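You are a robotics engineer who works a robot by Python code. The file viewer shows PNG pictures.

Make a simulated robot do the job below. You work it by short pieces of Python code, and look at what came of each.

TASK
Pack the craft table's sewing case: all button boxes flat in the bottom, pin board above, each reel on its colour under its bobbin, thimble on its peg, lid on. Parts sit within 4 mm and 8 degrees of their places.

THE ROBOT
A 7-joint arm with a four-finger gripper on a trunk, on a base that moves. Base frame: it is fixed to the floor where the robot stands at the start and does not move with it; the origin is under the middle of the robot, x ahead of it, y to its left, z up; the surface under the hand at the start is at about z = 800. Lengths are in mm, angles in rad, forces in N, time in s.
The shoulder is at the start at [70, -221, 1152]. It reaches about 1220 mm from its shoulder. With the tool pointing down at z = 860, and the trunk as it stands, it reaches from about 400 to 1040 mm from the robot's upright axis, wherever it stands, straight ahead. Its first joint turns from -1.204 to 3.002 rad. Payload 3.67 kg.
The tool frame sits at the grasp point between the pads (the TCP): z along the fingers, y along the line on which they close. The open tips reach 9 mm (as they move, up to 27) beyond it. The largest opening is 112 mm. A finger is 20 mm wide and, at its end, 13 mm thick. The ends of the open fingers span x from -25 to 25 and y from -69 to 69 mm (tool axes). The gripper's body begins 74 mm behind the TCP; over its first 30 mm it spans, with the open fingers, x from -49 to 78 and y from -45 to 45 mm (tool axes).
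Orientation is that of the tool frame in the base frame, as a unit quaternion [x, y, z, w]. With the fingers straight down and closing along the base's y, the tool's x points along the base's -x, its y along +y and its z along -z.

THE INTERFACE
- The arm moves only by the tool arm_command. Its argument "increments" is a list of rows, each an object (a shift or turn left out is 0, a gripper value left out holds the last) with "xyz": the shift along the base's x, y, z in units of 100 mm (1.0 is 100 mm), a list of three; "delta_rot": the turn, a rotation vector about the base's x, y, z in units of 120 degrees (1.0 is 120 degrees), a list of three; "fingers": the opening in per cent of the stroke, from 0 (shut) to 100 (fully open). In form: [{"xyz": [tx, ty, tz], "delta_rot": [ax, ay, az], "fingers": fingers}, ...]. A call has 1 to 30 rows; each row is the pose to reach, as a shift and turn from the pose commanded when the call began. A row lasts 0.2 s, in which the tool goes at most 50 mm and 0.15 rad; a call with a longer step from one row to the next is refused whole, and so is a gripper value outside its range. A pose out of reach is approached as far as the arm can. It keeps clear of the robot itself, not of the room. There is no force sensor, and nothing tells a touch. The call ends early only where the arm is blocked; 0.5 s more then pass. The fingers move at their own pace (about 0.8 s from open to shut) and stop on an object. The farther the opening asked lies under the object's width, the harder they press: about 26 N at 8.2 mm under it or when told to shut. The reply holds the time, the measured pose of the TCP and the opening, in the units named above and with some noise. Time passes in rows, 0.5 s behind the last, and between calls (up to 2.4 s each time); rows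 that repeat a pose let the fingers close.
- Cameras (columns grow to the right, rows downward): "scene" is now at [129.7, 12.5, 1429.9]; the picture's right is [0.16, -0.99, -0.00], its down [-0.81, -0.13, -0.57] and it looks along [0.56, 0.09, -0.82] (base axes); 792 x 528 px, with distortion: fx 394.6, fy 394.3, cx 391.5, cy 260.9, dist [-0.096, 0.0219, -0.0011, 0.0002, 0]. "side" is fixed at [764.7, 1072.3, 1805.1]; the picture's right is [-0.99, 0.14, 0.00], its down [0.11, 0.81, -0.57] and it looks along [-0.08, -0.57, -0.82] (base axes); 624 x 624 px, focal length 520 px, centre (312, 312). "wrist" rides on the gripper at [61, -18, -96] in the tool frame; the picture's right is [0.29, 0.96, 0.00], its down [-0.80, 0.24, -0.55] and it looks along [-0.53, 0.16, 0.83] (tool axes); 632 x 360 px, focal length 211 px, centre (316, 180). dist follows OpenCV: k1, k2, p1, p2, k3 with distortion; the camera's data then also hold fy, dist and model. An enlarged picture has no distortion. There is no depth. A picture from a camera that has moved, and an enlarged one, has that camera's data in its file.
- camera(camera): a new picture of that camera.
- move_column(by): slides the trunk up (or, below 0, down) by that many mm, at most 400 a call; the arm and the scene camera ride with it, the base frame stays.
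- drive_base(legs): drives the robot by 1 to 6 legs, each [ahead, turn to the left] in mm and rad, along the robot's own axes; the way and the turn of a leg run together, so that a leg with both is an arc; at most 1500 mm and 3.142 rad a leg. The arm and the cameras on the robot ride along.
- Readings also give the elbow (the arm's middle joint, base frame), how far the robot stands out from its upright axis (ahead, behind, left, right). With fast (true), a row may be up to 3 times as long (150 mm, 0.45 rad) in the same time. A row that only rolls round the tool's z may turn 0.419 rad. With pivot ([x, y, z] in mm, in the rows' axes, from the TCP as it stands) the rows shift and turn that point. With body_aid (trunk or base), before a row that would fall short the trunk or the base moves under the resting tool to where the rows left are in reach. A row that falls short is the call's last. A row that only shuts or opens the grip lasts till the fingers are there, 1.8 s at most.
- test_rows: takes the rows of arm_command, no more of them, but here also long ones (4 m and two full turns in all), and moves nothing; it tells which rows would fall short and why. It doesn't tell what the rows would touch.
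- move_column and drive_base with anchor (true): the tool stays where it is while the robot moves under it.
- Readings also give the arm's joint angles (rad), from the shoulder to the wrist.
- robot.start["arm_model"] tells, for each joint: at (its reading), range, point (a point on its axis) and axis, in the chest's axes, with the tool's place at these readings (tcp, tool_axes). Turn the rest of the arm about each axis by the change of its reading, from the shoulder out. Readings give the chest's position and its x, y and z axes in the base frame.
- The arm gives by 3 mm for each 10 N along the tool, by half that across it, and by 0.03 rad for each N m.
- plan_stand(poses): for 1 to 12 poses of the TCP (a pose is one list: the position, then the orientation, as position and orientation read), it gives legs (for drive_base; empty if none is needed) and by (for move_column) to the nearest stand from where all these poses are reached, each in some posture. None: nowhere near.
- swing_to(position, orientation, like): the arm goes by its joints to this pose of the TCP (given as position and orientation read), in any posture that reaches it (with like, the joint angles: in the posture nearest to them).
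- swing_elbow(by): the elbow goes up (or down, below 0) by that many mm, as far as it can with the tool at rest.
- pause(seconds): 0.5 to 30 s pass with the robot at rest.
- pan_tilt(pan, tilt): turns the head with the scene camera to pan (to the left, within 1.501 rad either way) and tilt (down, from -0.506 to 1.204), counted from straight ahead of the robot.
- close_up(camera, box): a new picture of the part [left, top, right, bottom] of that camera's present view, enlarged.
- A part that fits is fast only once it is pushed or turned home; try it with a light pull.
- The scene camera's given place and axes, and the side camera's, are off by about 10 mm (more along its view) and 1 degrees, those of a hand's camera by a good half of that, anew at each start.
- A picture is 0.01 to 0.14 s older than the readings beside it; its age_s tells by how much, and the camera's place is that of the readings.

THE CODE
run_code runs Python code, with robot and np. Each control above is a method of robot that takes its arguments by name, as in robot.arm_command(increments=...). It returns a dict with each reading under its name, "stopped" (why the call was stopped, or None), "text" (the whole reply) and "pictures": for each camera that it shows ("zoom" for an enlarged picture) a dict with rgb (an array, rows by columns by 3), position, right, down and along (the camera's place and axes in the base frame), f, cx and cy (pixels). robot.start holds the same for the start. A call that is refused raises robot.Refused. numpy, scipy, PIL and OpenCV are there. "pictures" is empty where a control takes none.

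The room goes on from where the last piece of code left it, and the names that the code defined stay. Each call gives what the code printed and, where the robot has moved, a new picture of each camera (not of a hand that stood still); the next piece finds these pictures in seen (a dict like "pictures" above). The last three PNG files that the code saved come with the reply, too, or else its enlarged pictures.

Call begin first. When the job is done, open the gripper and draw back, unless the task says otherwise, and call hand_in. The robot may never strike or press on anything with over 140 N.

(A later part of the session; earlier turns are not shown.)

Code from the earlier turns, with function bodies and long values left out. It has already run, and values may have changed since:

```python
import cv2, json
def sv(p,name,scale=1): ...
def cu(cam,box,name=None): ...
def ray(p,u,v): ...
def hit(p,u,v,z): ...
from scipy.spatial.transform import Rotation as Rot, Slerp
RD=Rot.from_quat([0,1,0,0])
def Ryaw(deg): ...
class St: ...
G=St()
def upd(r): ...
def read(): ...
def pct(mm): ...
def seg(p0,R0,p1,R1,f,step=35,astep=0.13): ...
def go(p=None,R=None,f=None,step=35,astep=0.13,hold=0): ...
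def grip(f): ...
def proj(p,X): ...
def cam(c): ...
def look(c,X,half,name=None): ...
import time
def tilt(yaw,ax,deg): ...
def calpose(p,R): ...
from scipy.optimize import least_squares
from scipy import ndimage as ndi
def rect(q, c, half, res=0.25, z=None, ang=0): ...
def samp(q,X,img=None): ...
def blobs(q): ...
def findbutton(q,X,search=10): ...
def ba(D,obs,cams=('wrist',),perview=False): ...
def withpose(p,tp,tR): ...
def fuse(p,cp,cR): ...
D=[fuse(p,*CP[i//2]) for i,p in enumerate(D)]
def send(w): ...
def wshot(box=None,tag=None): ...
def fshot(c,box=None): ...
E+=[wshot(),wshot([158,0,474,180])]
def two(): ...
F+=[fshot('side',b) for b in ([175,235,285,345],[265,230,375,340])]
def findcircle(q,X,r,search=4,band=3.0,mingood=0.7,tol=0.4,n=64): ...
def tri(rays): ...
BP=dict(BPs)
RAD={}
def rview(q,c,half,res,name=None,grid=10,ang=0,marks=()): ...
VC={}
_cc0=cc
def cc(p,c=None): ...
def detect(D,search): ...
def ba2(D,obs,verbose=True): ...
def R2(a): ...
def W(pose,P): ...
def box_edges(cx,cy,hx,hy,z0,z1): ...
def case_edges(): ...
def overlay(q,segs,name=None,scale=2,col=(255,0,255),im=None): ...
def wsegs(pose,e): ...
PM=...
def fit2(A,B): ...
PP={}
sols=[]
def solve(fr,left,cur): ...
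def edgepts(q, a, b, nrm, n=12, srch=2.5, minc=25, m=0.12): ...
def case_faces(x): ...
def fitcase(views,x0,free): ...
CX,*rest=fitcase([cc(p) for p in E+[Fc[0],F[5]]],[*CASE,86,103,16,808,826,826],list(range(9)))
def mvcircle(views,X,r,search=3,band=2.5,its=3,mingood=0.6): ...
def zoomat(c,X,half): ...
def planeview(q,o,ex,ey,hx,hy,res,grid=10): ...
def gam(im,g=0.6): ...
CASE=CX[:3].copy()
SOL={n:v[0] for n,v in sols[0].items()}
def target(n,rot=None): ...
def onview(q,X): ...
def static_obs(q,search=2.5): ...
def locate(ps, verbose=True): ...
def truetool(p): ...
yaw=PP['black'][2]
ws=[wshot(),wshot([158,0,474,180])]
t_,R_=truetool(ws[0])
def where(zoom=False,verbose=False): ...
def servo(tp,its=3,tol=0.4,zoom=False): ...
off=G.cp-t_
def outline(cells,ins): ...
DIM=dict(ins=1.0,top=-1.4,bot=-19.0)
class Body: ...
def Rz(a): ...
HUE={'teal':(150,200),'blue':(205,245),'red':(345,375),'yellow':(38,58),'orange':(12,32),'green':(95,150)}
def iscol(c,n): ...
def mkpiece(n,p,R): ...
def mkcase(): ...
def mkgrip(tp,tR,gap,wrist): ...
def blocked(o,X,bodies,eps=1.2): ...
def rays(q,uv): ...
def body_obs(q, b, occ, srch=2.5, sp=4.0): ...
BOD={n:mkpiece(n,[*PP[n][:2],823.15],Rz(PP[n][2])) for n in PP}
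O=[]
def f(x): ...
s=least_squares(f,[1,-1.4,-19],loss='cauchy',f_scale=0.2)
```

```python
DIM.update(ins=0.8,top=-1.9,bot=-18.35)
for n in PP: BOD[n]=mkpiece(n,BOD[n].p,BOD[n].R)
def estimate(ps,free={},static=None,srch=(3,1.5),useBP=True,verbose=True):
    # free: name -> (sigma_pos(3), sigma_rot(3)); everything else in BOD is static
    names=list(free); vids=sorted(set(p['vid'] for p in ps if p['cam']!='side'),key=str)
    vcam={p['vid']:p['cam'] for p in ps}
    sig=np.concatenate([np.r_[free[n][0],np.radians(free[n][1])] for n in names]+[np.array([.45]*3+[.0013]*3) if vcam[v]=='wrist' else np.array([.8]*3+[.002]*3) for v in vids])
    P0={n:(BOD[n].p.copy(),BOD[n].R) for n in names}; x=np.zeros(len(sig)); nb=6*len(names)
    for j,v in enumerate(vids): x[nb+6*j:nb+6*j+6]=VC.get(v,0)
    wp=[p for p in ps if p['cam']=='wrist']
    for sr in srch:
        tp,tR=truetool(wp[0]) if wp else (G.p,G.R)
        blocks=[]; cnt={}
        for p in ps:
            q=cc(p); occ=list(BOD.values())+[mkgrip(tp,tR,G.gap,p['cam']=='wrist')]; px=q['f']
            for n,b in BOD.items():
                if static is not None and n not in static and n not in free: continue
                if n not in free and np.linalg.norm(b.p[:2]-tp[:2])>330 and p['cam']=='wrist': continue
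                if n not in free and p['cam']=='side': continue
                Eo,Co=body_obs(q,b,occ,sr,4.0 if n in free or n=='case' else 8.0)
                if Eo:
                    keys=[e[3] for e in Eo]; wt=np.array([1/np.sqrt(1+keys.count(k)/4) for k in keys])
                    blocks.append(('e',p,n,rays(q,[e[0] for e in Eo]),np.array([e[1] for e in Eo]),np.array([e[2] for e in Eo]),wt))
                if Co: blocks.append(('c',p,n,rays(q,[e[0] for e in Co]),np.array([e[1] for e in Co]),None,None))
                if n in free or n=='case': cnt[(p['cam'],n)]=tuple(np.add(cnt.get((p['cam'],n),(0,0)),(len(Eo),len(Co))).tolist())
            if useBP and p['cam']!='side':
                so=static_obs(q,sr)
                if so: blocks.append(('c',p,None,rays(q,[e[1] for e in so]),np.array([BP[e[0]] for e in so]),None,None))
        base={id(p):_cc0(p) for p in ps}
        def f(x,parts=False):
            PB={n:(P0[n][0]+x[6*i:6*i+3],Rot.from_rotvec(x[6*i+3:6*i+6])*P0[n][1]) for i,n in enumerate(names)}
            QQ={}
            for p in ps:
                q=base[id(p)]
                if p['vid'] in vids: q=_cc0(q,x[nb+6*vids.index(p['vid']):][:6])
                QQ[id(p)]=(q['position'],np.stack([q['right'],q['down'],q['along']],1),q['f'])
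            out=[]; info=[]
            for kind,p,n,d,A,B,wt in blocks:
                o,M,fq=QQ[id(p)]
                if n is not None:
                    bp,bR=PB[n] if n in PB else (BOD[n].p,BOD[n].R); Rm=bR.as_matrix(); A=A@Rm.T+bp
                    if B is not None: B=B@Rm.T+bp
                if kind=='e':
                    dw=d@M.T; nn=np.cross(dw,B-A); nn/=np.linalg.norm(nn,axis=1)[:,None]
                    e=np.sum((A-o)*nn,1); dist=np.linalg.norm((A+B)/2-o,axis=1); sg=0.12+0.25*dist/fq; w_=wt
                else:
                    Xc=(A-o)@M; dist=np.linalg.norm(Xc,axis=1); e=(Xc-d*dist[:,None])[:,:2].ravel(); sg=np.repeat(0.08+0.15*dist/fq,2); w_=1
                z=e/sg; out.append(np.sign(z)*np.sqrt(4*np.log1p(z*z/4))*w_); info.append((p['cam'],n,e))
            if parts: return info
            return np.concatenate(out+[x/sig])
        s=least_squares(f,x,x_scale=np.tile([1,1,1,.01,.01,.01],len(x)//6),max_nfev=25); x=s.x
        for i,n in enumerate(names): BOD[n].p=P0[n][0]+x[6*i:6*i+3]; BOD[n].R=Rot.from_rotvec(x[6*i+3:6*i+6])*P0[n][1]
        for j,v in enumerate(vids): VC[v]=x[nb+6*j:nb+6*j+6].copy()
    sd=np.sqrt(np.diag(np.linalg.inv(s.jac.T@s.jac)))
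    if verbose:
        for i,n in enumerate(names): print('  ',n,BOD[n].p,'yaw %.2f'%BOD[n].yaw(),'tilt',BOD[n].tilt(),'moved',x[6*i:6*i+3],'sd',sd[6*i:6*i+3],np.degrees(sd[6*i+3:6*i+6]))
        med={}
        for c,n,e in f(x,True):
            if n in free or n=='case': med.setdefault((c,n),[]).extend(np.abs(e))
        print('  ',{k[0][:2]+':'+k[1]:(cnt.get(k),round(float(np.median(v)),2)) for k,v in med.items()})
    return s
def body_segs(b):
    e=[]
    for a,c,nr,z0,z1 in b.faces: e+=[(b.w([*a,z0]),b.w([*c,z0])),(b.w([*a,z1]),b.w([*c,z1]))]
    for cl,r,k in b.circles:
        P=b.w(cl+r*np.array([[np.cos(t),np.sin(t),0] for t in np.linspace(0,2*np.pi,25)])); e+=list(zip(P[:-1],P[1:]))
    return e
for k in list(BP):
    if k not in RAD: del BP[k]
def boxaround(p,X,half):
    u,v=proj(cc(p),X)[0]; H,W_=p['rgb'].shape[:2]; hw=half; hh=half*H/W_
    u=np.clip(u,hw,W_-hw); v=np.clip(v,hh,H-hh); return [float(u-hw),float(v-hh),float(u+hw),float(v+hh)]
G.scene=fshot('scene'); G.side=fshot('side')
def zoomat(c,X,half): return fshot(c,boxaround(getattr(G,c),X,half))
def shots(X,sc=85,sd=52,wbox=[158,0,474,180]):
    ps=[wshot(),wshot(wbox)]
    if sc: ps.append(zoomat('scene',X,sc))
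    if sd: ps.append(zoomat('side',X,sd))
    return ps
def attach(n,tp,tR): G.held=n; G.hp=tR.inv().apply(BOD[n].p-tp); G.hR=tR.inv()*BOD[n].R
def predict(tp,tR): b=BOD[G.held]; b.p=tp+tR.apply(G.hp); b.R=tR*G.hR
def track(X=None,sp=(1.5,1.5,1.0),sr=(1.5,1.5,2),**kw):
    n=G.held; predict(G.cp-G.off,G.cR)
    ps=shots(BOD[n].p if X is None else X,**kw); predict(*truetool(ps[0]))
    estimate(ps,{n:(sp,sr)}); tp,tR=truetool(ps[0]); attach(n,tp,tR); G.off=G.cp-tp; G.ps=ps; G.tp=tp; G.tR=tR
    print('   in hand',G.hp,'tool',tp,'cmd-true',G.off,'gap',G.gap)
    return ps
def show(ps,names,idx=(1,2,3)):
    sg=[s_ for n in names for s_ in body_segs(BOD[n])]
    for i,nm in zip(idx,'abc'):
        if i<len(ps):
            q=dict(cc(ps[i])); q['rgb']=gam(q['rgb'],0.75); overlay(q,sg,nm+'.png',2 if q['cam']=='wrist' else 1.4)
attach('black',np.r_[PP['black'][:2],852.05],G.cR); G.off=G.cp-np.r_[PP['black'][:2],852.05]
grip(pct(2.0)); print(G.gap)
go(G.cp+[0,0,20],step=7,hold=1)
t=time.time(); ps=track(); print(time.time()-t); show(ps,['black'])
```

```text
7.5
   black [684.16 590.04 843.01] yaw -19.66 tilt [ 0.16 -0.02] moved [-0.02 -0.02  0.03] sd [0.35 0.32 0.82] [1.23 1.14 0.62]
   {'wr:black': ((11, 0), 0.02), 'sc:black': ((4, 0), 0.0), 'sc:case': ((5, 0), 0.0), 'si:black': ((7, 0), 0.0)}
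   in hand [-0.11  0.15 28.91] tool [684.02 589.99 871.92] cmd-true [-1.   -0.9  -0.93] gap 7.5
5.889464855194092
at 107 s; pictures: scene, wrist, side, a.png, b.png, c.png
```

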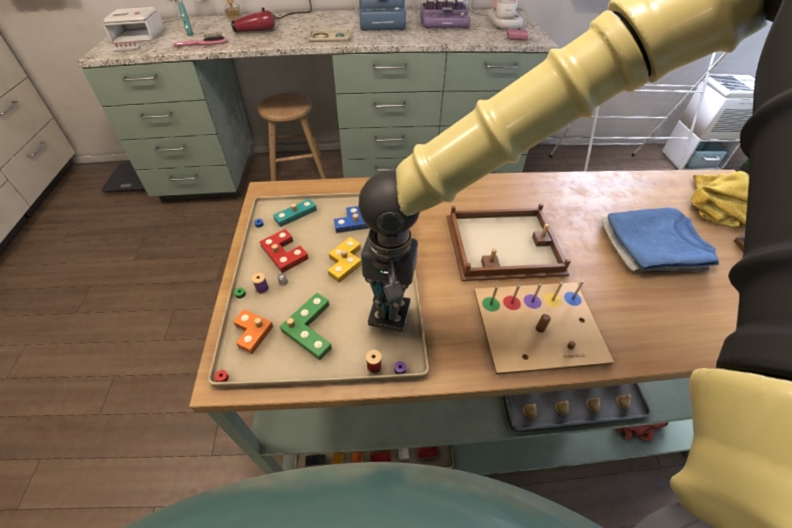

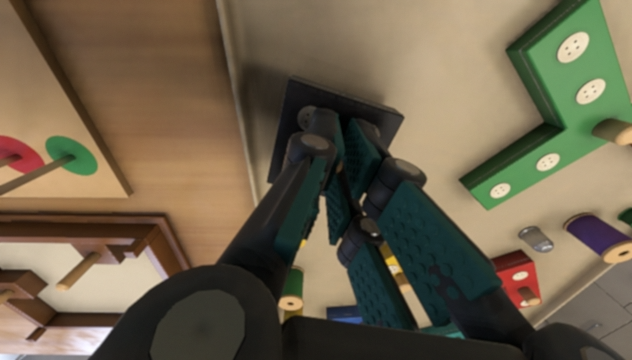

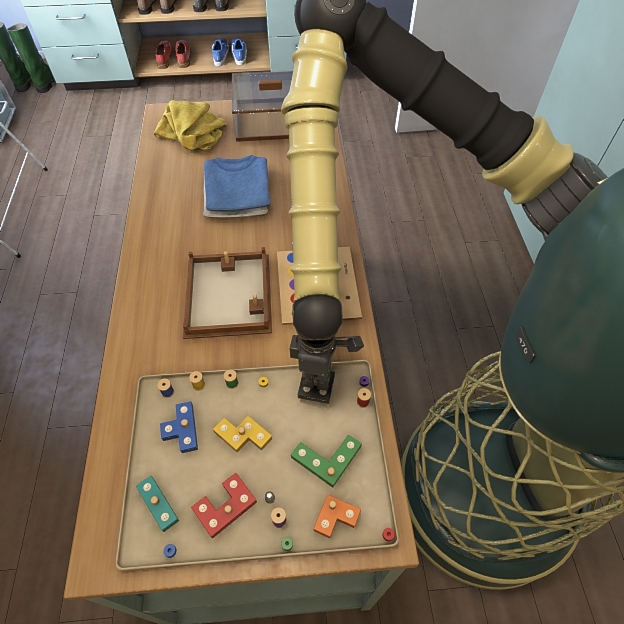

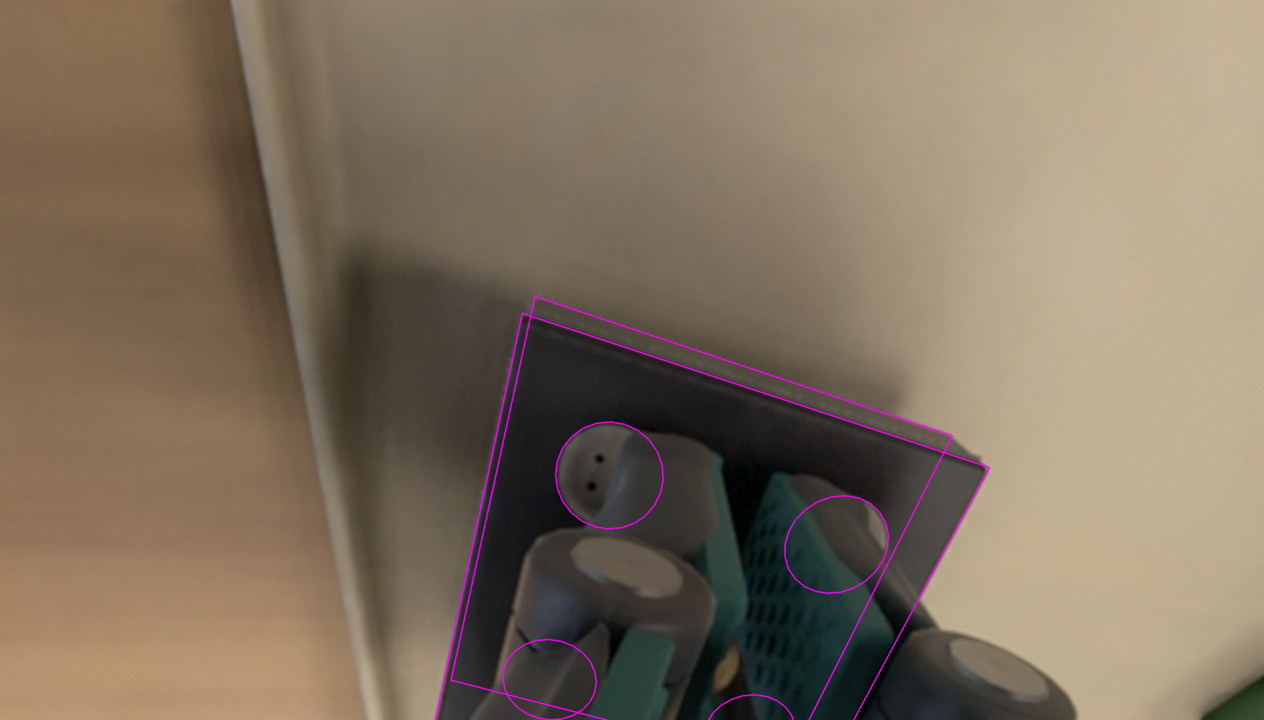

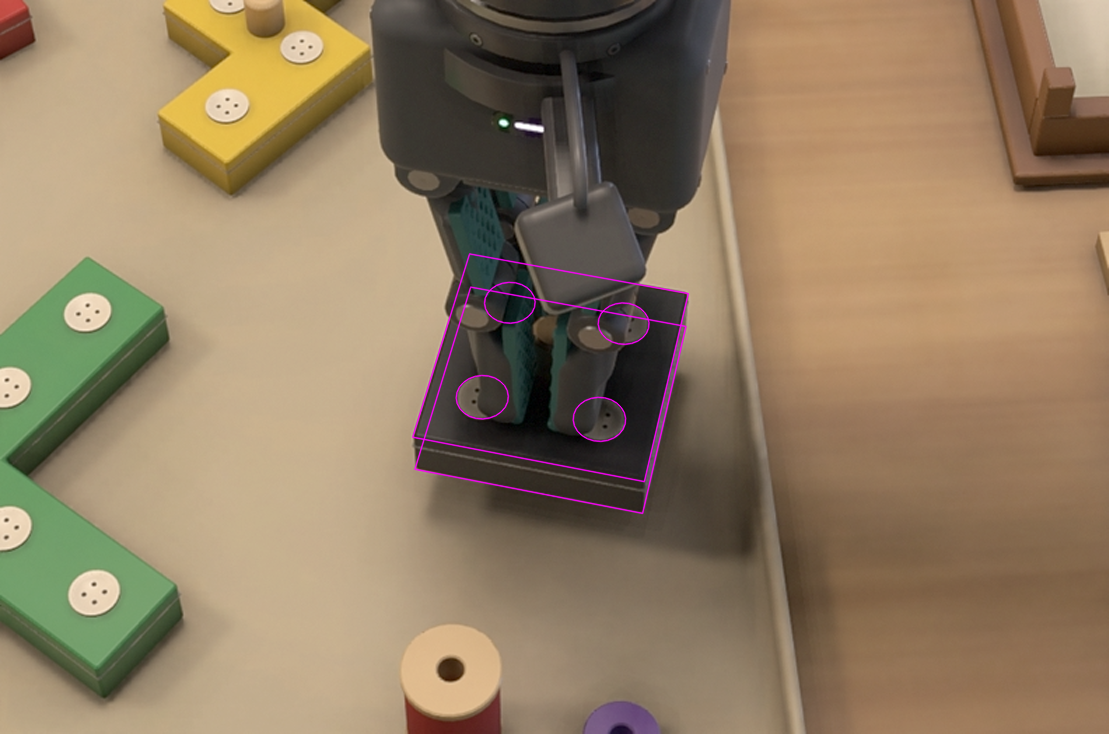

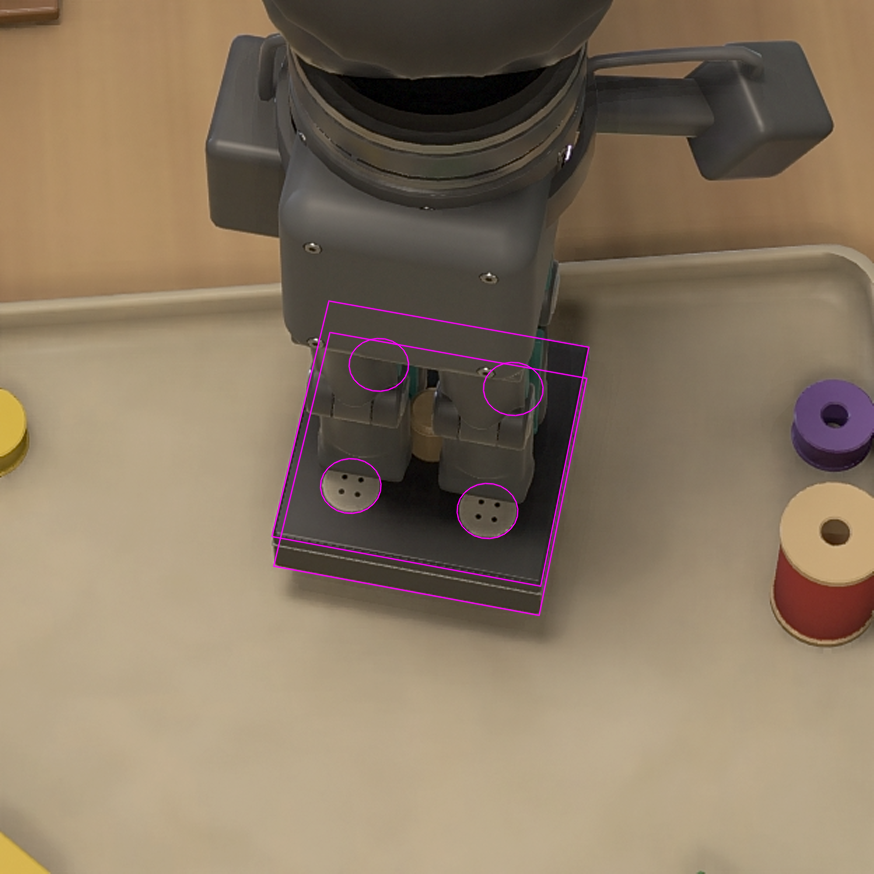

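```python
_iscol=iscol
def iscol(c,n):
    if n=='black':
        mx,mn=max(c),min(c); return mx<95 and ((mx-mn)/(mx+1e-6)<0.25 or mx<42)
    return _iscol(c,n)
def wrap(a): return (a+180)%360-180
def tyaw(R): return (R*RD.inv()).as_euler('zyx',degrees=True)[0]
def align(tg,zb,its=3,tol=0.35,atol=0.25,level=True):
    # bring the held body's origin to tg[:2], z=zb, yaw tg[2]
    for i in range(its+1):
        ps=track(); b=BOD[G.held]; e=np.r_[tg[:2],zb]-b.p; a=wrap(tg[2]-b.yaw())
        print(' ERR',e,'yaw %.2f'%a,'tilt',b.tilt())
        if (np.abs(e[:2]).max()<tol and abs(e[2])<0.8 and abs(a)<atol) or i==its: break
        dR=Rz(a)
        if level and np.abs(b.tilt()).max()>0.7: dR=Rz(tg[2])*b.R.inv()
        arm=G.cp-G.off-b.p
        go(G.cp+e+dR.apply(arm)-arm,dR*G.cR,step=5,hold=1)
    return ps
def carry(tg,dyaw,zs=935,zb=863.5):
    go([*G.cp[:2],zs],step=25)
    R1=Rz(dyaw)*G.cR; p1=np.r_[tg[:2],zb]-R1.apply(G.hp)
    y0=G.cR; n=int(max(np.ceil(abs(dyaw)/7),np.ceil(np.linalg.norm(p1[:2]-G.cp[:2])/30),2))+3; a=G.cp.copy(); b_=np.r_[p1[:2],zs]
    sm=lambda t:(0.6*t+0.4*(3*t*t-2*t**3))
    n=int(n*1.2)
    send([(a+(b_-a)*sm(k/n),Rz(dyaw*sm(k/n))*y0,G.f) for k in range(1,n+1)])
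    G.off=np.zeros(3)
    go(p1,step=12,hold=2); print('elbow',G.r['elbow'],G.r['joint angles'])
tg=target('black'); print(tg)
carry(tg,wrap(tg[2]-BOD['black'].yaw()))
ps=align(tg,863.5,its=1)
go(G.cp-[0,0,16],step=6,hold=1)
ps=align(tg,847.5); show(ps,['black','case'])
```

```text
[903.65 233.53  -3.58]
elbow [505.3, 49.9, 1309.8] [2.14, 0.923, 0.654, 1.655, -1.248, -1.124, 0.574]
   black [904.98 233.83 863.68] yaw -3.44 tilt [-0.57  0.16] moved [ 0.14 -0.05  0.26] sd [0.13 0.16 0.2 ] [0.45 0.32 0.34]
   {'wr:black': ((23, 0), 0.07), 'wr:case': ((68, 0), 0.05), 'sc:black': ((9, 0), 0.11), 'sc:case': ((101, 0), 0.07), 'si:black': ((22, 1), 0.11)}
   in hand [-0.01  0.25 28.45] tool [904.89 233.63 892.13] cmd-true [-1.36 -0.25  0.28] gap 7.5
 ERR [-1.33 -0.3  -0.18] yaw -0.14 tilt [-0.57  0.16]
   black [904.27 233.23 863.53] yaw -2.88 tilt [-0.67 -0.08] moved [ 0.94  0.21 -0.24] sd [0.13 0.18 0.22] [0.44 0.35 0.37]
   {'wr:black': ((13, 0), 0.08), 'wr:case': ((70, 0), 0.06), 'sc:black': ((8, 0), 0.13), 'sc:case': ((101, 0), 0.08), 'si:black': ((28, 1), 0.11)}
   in hand [-0.31  0.44 28.43] tool [903.9  232.85 891.95] cmd-true [-1.69  0.24  0.28] gap 7.5
 ERR [-0.61  0.3  -0.03] yaw -0.70 tilt [-0.67 -0.08]
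   black [903.27 233.43 847.36] yaw -3.92 tilt [-0.16  0.06] moved [ 0.64 -0.5  -0.14] sd [0.14 0.19 0.21] [0.43 0.31 0.38]
   {'wr:black': ((9, 0), 0.05), 'wr:case': ((61, 0), 0.07), 'sc:black': ((6, 0), 0.11), 'sc:case': ((124, 0), 0.1), 'si:black': ((23, 1), 0.12)}
   in hand [ 0.12  0.14 28.66] tool [903.32 233.35 876.01] cmd-true [-1.12 -0.26  0.22] gap 7.5
 ERR [0.39 0.1  0.14] yaw 0.34 tilt [-0.16  0.06]
   black [903.64 232.78 847.48] yaw -3.90 tilt [ 0.02 -0.12] moved [ 1.11 -0.6   0.  ] sd [0.13 0.17 0.21] [0.4  0.31 0.34]
   {'wr:black': ((19, 0), 0.03), 'wr:case': ((61, 0), 0.06), 'sc:black': ((5, 1), 0.23), 'sc:case': ((123, 0), 0.09), 'si:black': ((26, 1), 0.09)}
   in hand [ 0.09 -0.16 28.53] tool [903.67 232.99 876.01] cmd-true [-1.08  0.19  0.36] gap 7.5
 ERR [0.02 0.75 0.02] yaw 0.32 tilt [ 0.02 -0.12]
   black [902.32 232.64 847.46] yaw -5.57 tilt [0.63 0.3 ] moved [-0.06 -0.45 -0.34] sd [0.13 0.18 0.24] [0.42 0.4  0.26]
   {'wr:black': ((27, 0), 0.26), 'wr:case': ((59, 0), 0.04), 'sc:black': ((5, 0), 0.42), 'sc:case': ((123, 0), 0.09), 'si:black': ((29, 1), 0.3)}
   in hand [ 0.82 -0.58 29.21] tool [903.13 233.26 876.67] cmd-true [-0.53  0.67 -0.28] gap 7.5
 ERR [1.33 0.88 0.04] yaw 1.99 tilt [0.63 0.3 ]
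   black [904.68 234.34 847.84] yaw -1.55 tilt [ 0.2  -0.42] moved [1.21 0.13 0.54] sd [0.15 0.19 0.22] [0.41 0.35 0.38]
   {'wr:black': ((12, 0), 0.08), 'wr:case': ((61, 0), 0.06), 'sc:black': ((5, 1), 0.2), 'sc:case': ((123, 0), 0.07), 'si:black': ((23, 0), 0.1)}
   in hand [ 0.18 -0.32 28.48] tool [904.83 234.66 876.33] cmd-true [-0.91  0.18  0.11] gap 7.5
 ERR [-1.02 -0.81 -0.34] yaw -2.03 tilt [ 0.2  -0.42]
at 118 s; pictures: scene, wrist, side, a.png, b.png, c.png
```

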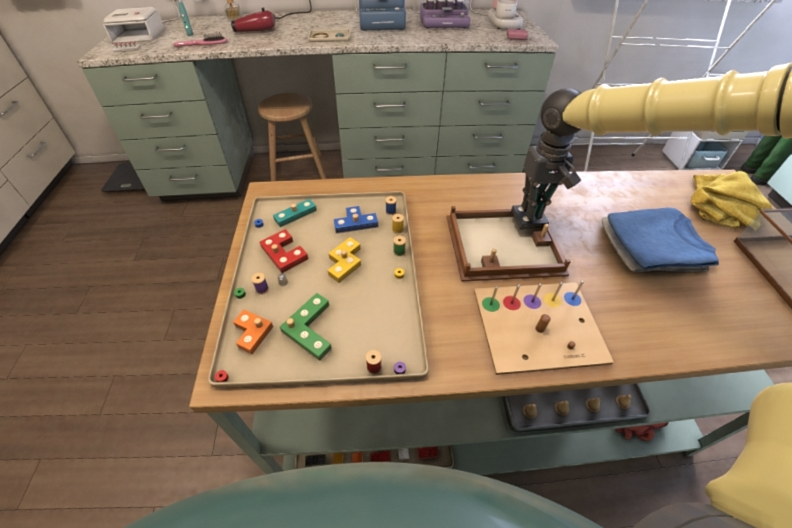

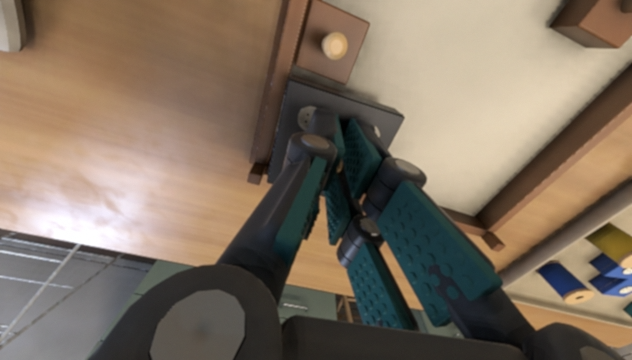

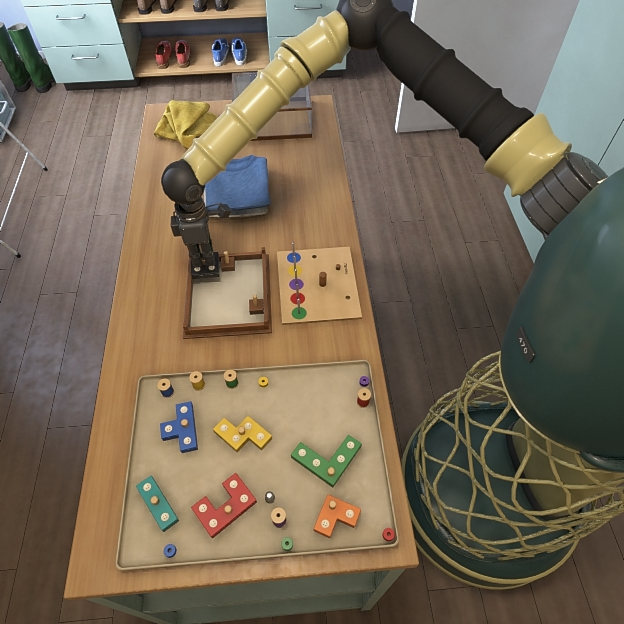

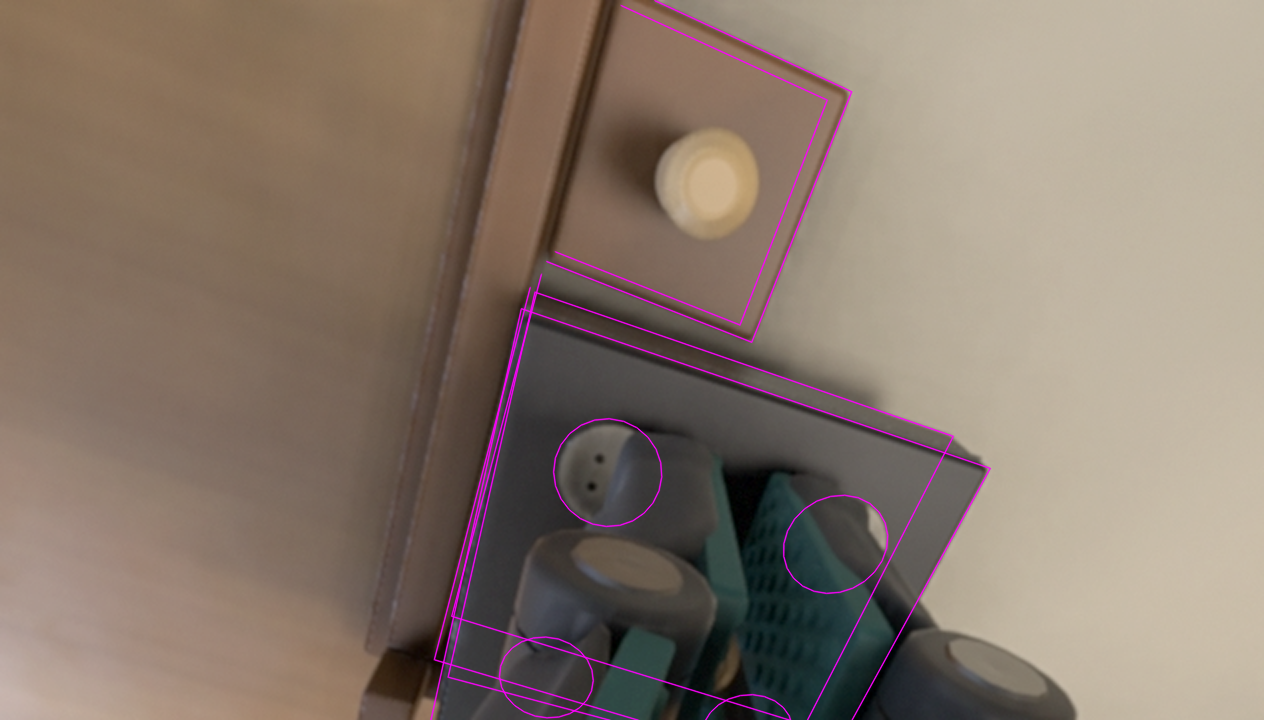

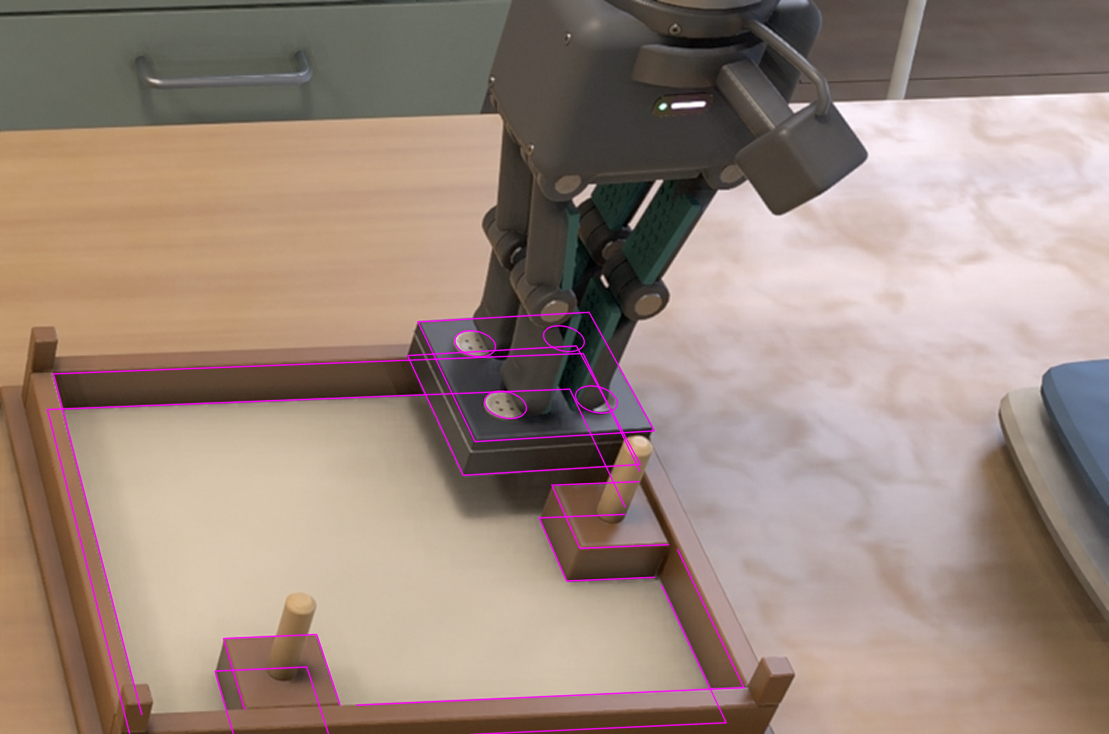

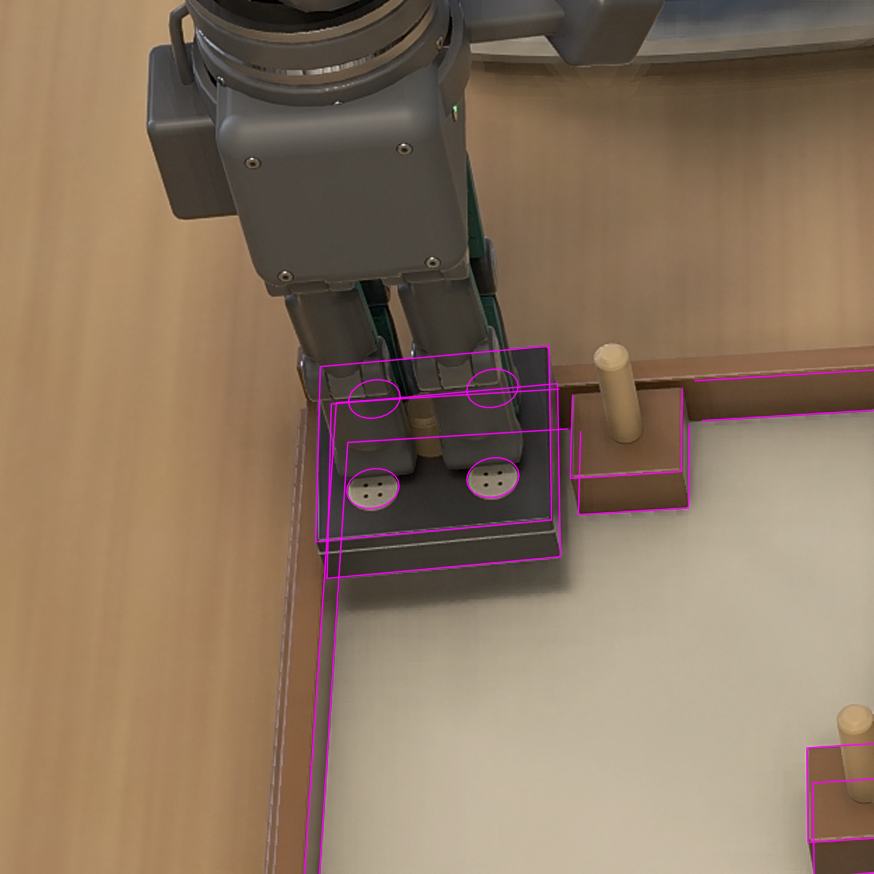

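```python
def loc(ps,verbose=False):
    held=getattr(G,'held',None)
    estimate(ps,{},static=[n for n in BOD if n!=held],verbose=verbose)
def track(X=None,sp=(.15,.15,.2),sr=(.2,.2,.12),upd_=True,**kw):
    n=G.held; predict(G.cp-G.off,G.cR)
    ps=shots(BOD[n].p if X is None else X,**kw); predict(*truetool(ps[0]))
    loc(ps[:3]); tp,tR=truetool(ps[0]); predict(tp,tR)
    if upd_:
        estimate(ps,{n:(sp,sr)},srch=(2,1.2)); tp,tR=truetool(ps[0]); attach(n,tp,tR)
    G.off=G.cp-tp; G.ps=ps; G.tp=tp; G.tR=tR
    print('   in hand',G.hp,'relyaw %.2f'%wrap(BOD[n].yaw()-tyaw(tR)),'tool',tp,'cmd-true',G.off,'gap',G.gap)
    return ps
def align(tg,zb,its=3,tol=0.35,atol=0.25,level=True,**kw):
    for i in range(its+1):
        ps=track(**kw); b=BOD[G.held]; e=np.r_[tg[:2],zb]-b.p; a=wrap(tg[2]-b.yaw())
        print(' ERR',e,'yaw %.2f'%a,'tilt',b.tilt())
        if (np.abs(e[:2]).max()<tol and abs(e[2])<0.8 and abs(a)<atol) or i==its: break
        dR=Rz(a)
        if level and np.abs(b.tilt()).max()>0.7: dR=Rz(tg[2])*b.R.inv()
        arm=G.cp-G.off-b.p
        go(G.cp+e+dR.apply(arm)-arm,dR*G.cR,step=5,hold=1)
    return ps
G.hp=np.array([0,0.1,28.7]); G.hR=RD.inv()
go(G.cp+[-1,-.8,0],Ryaw(tg[2]),hold=1)
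ps=align(tg,847.5,upd_=False); show(ps,['black','case'])
```

```text
in hand [ 0.   0.1 28.7] relyaw 0.00 tool [903.2  234.21 875.86] cmd-true [-0.28 -0.16  0.58] gap 7.5
 ERR [ 0.45 -0.82  0.34] yaw -0.05 tilt [ 0.   -0.08]
   in hand [ 0.   0.1 28.7] relyaw 0.00 tool [904.1  234.13 876.82] cmd-true [-0.73 -0.9  -0.04] gap 7.5
 ERR [-0.46 -0.7  -0.62] yaw -0.05 tilt [-0.03  0.01]
   in hand [ 0.   0.1 28.7] relyaw 0.00 tool [903.52 232.7  876.84] cmd-true [-0.61 -0.17 -0.68] gap 7.5
 ERR [ 0.12  0.71 -0.64] yaw -0.01 tilt [-0.01 -0.04]
   in hand [ 0.   0.1 28.7] relyaw 0.00 tool [904.14 234.16 875.57] cmd-true [-1.11 -0.93 -0.05] gap 7.5
 ERR [-0.51 -0.76  0.63] yaw -0.05 tilt [-0.04 -0.05]
at 121 s; pictures: scene, wrist, side, a.png, b.png, c.png
```

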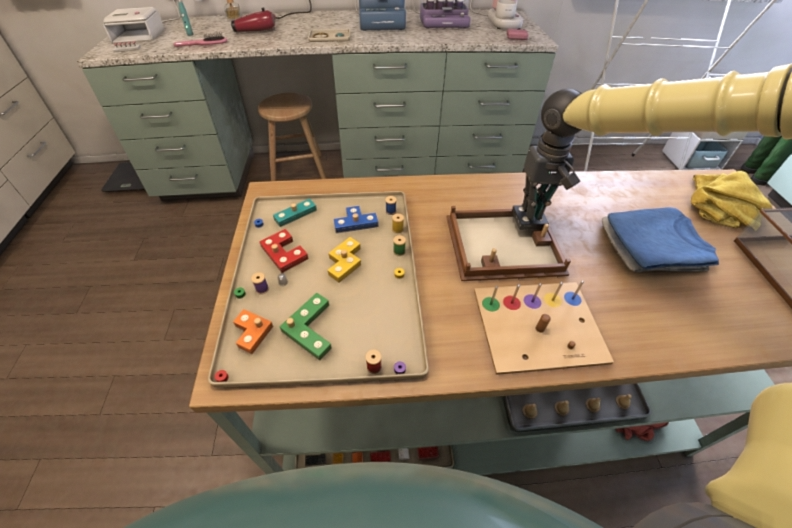

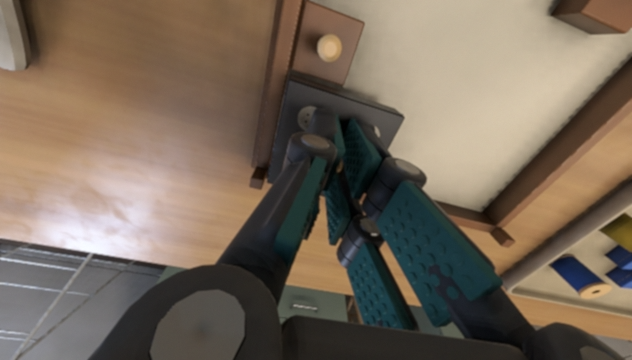

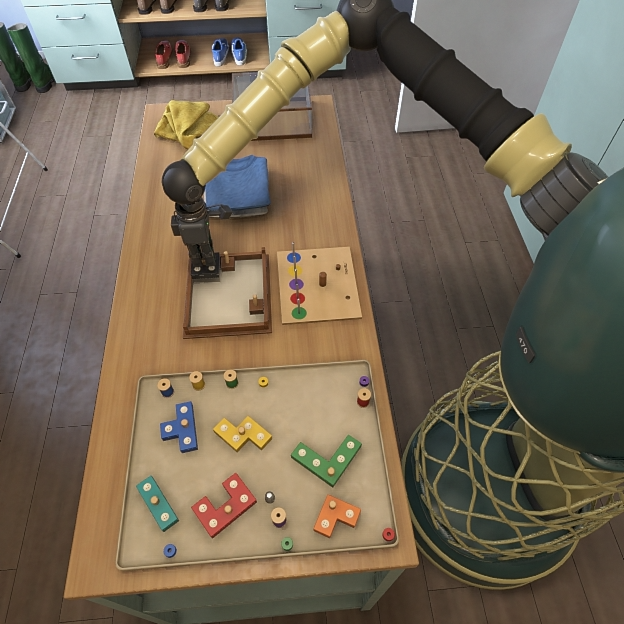

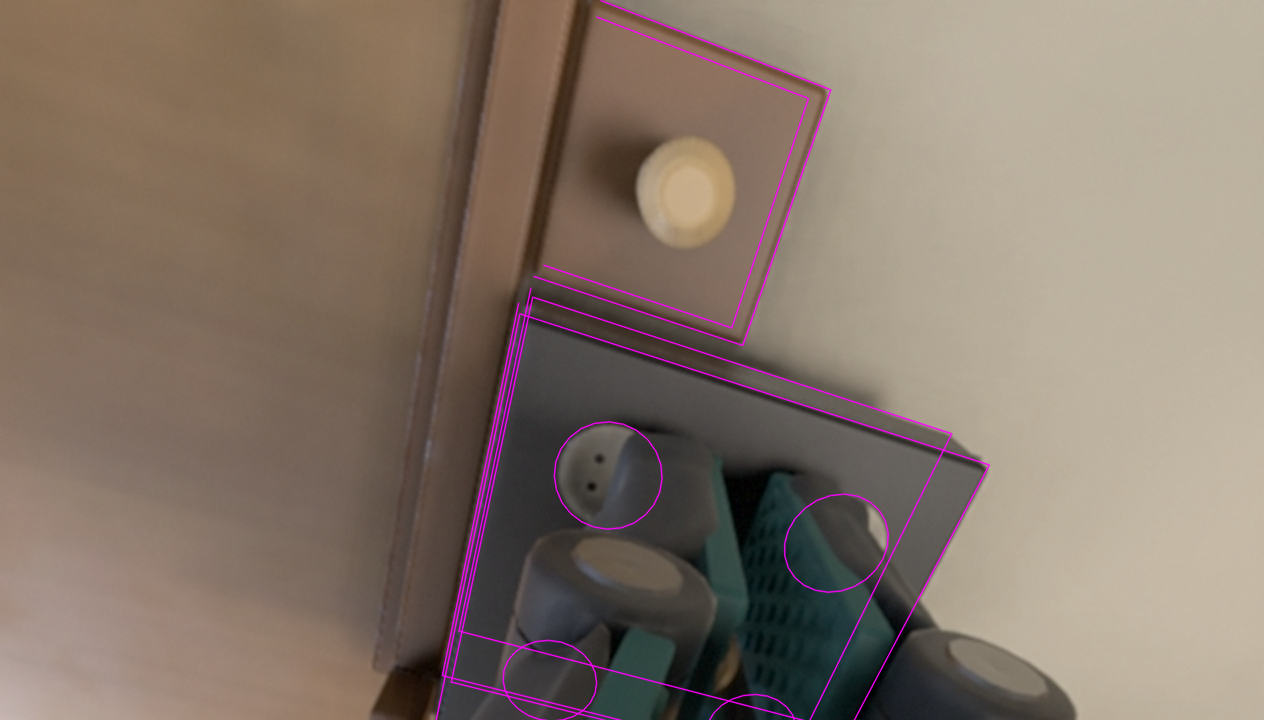

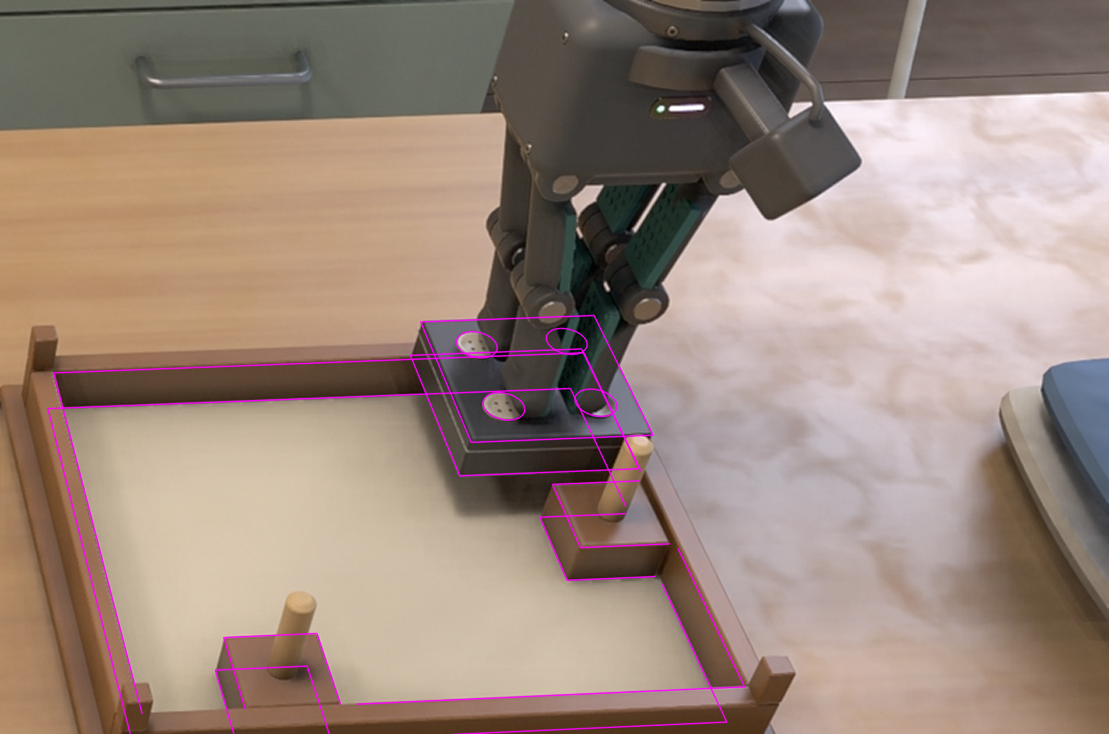

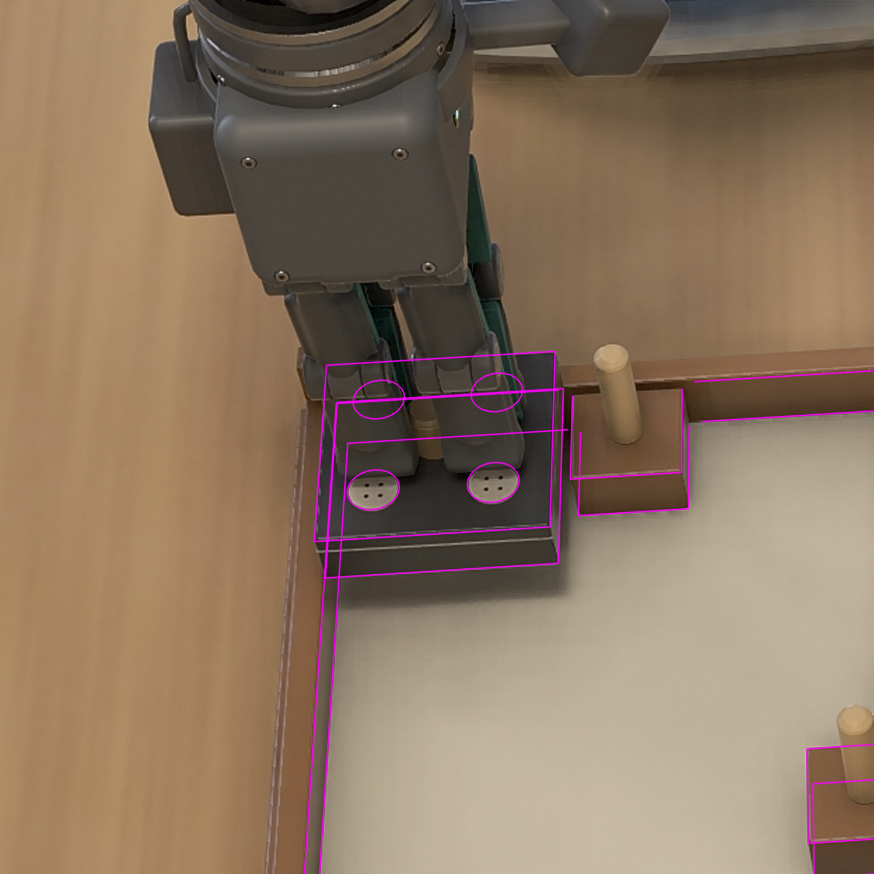

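```python
def cmdfor(tg,zb,off):
    Rb=Rz(tg[2]); R=Rb*G.hR.inv(); return np.r_[tg[:2],zb]-R.apply(G.hp)+off,R
moff=np.array([-0.9,-0.3,0.0])
go(*cmdfor(tg,845.5,moff),step=3,hold=1)
go(*cmdfor(tg,840,moff),step=2,hold=1)
ps=track(upd_=False); print(BOD['black'].p-np.r_[tg[:2],840]); show(ps,['black'])
```

```text
in hand [ 0.   0.1 28.7] relyaw 0.00 tool [903.35 233.29 868.95] cmd-true [-0.6  -0.16 -0.25] gap 7.5
[-0.3  -0.11  0.25]
at 125 s; pictures: scene, wrist, side, a.png, b.png, c.png
```

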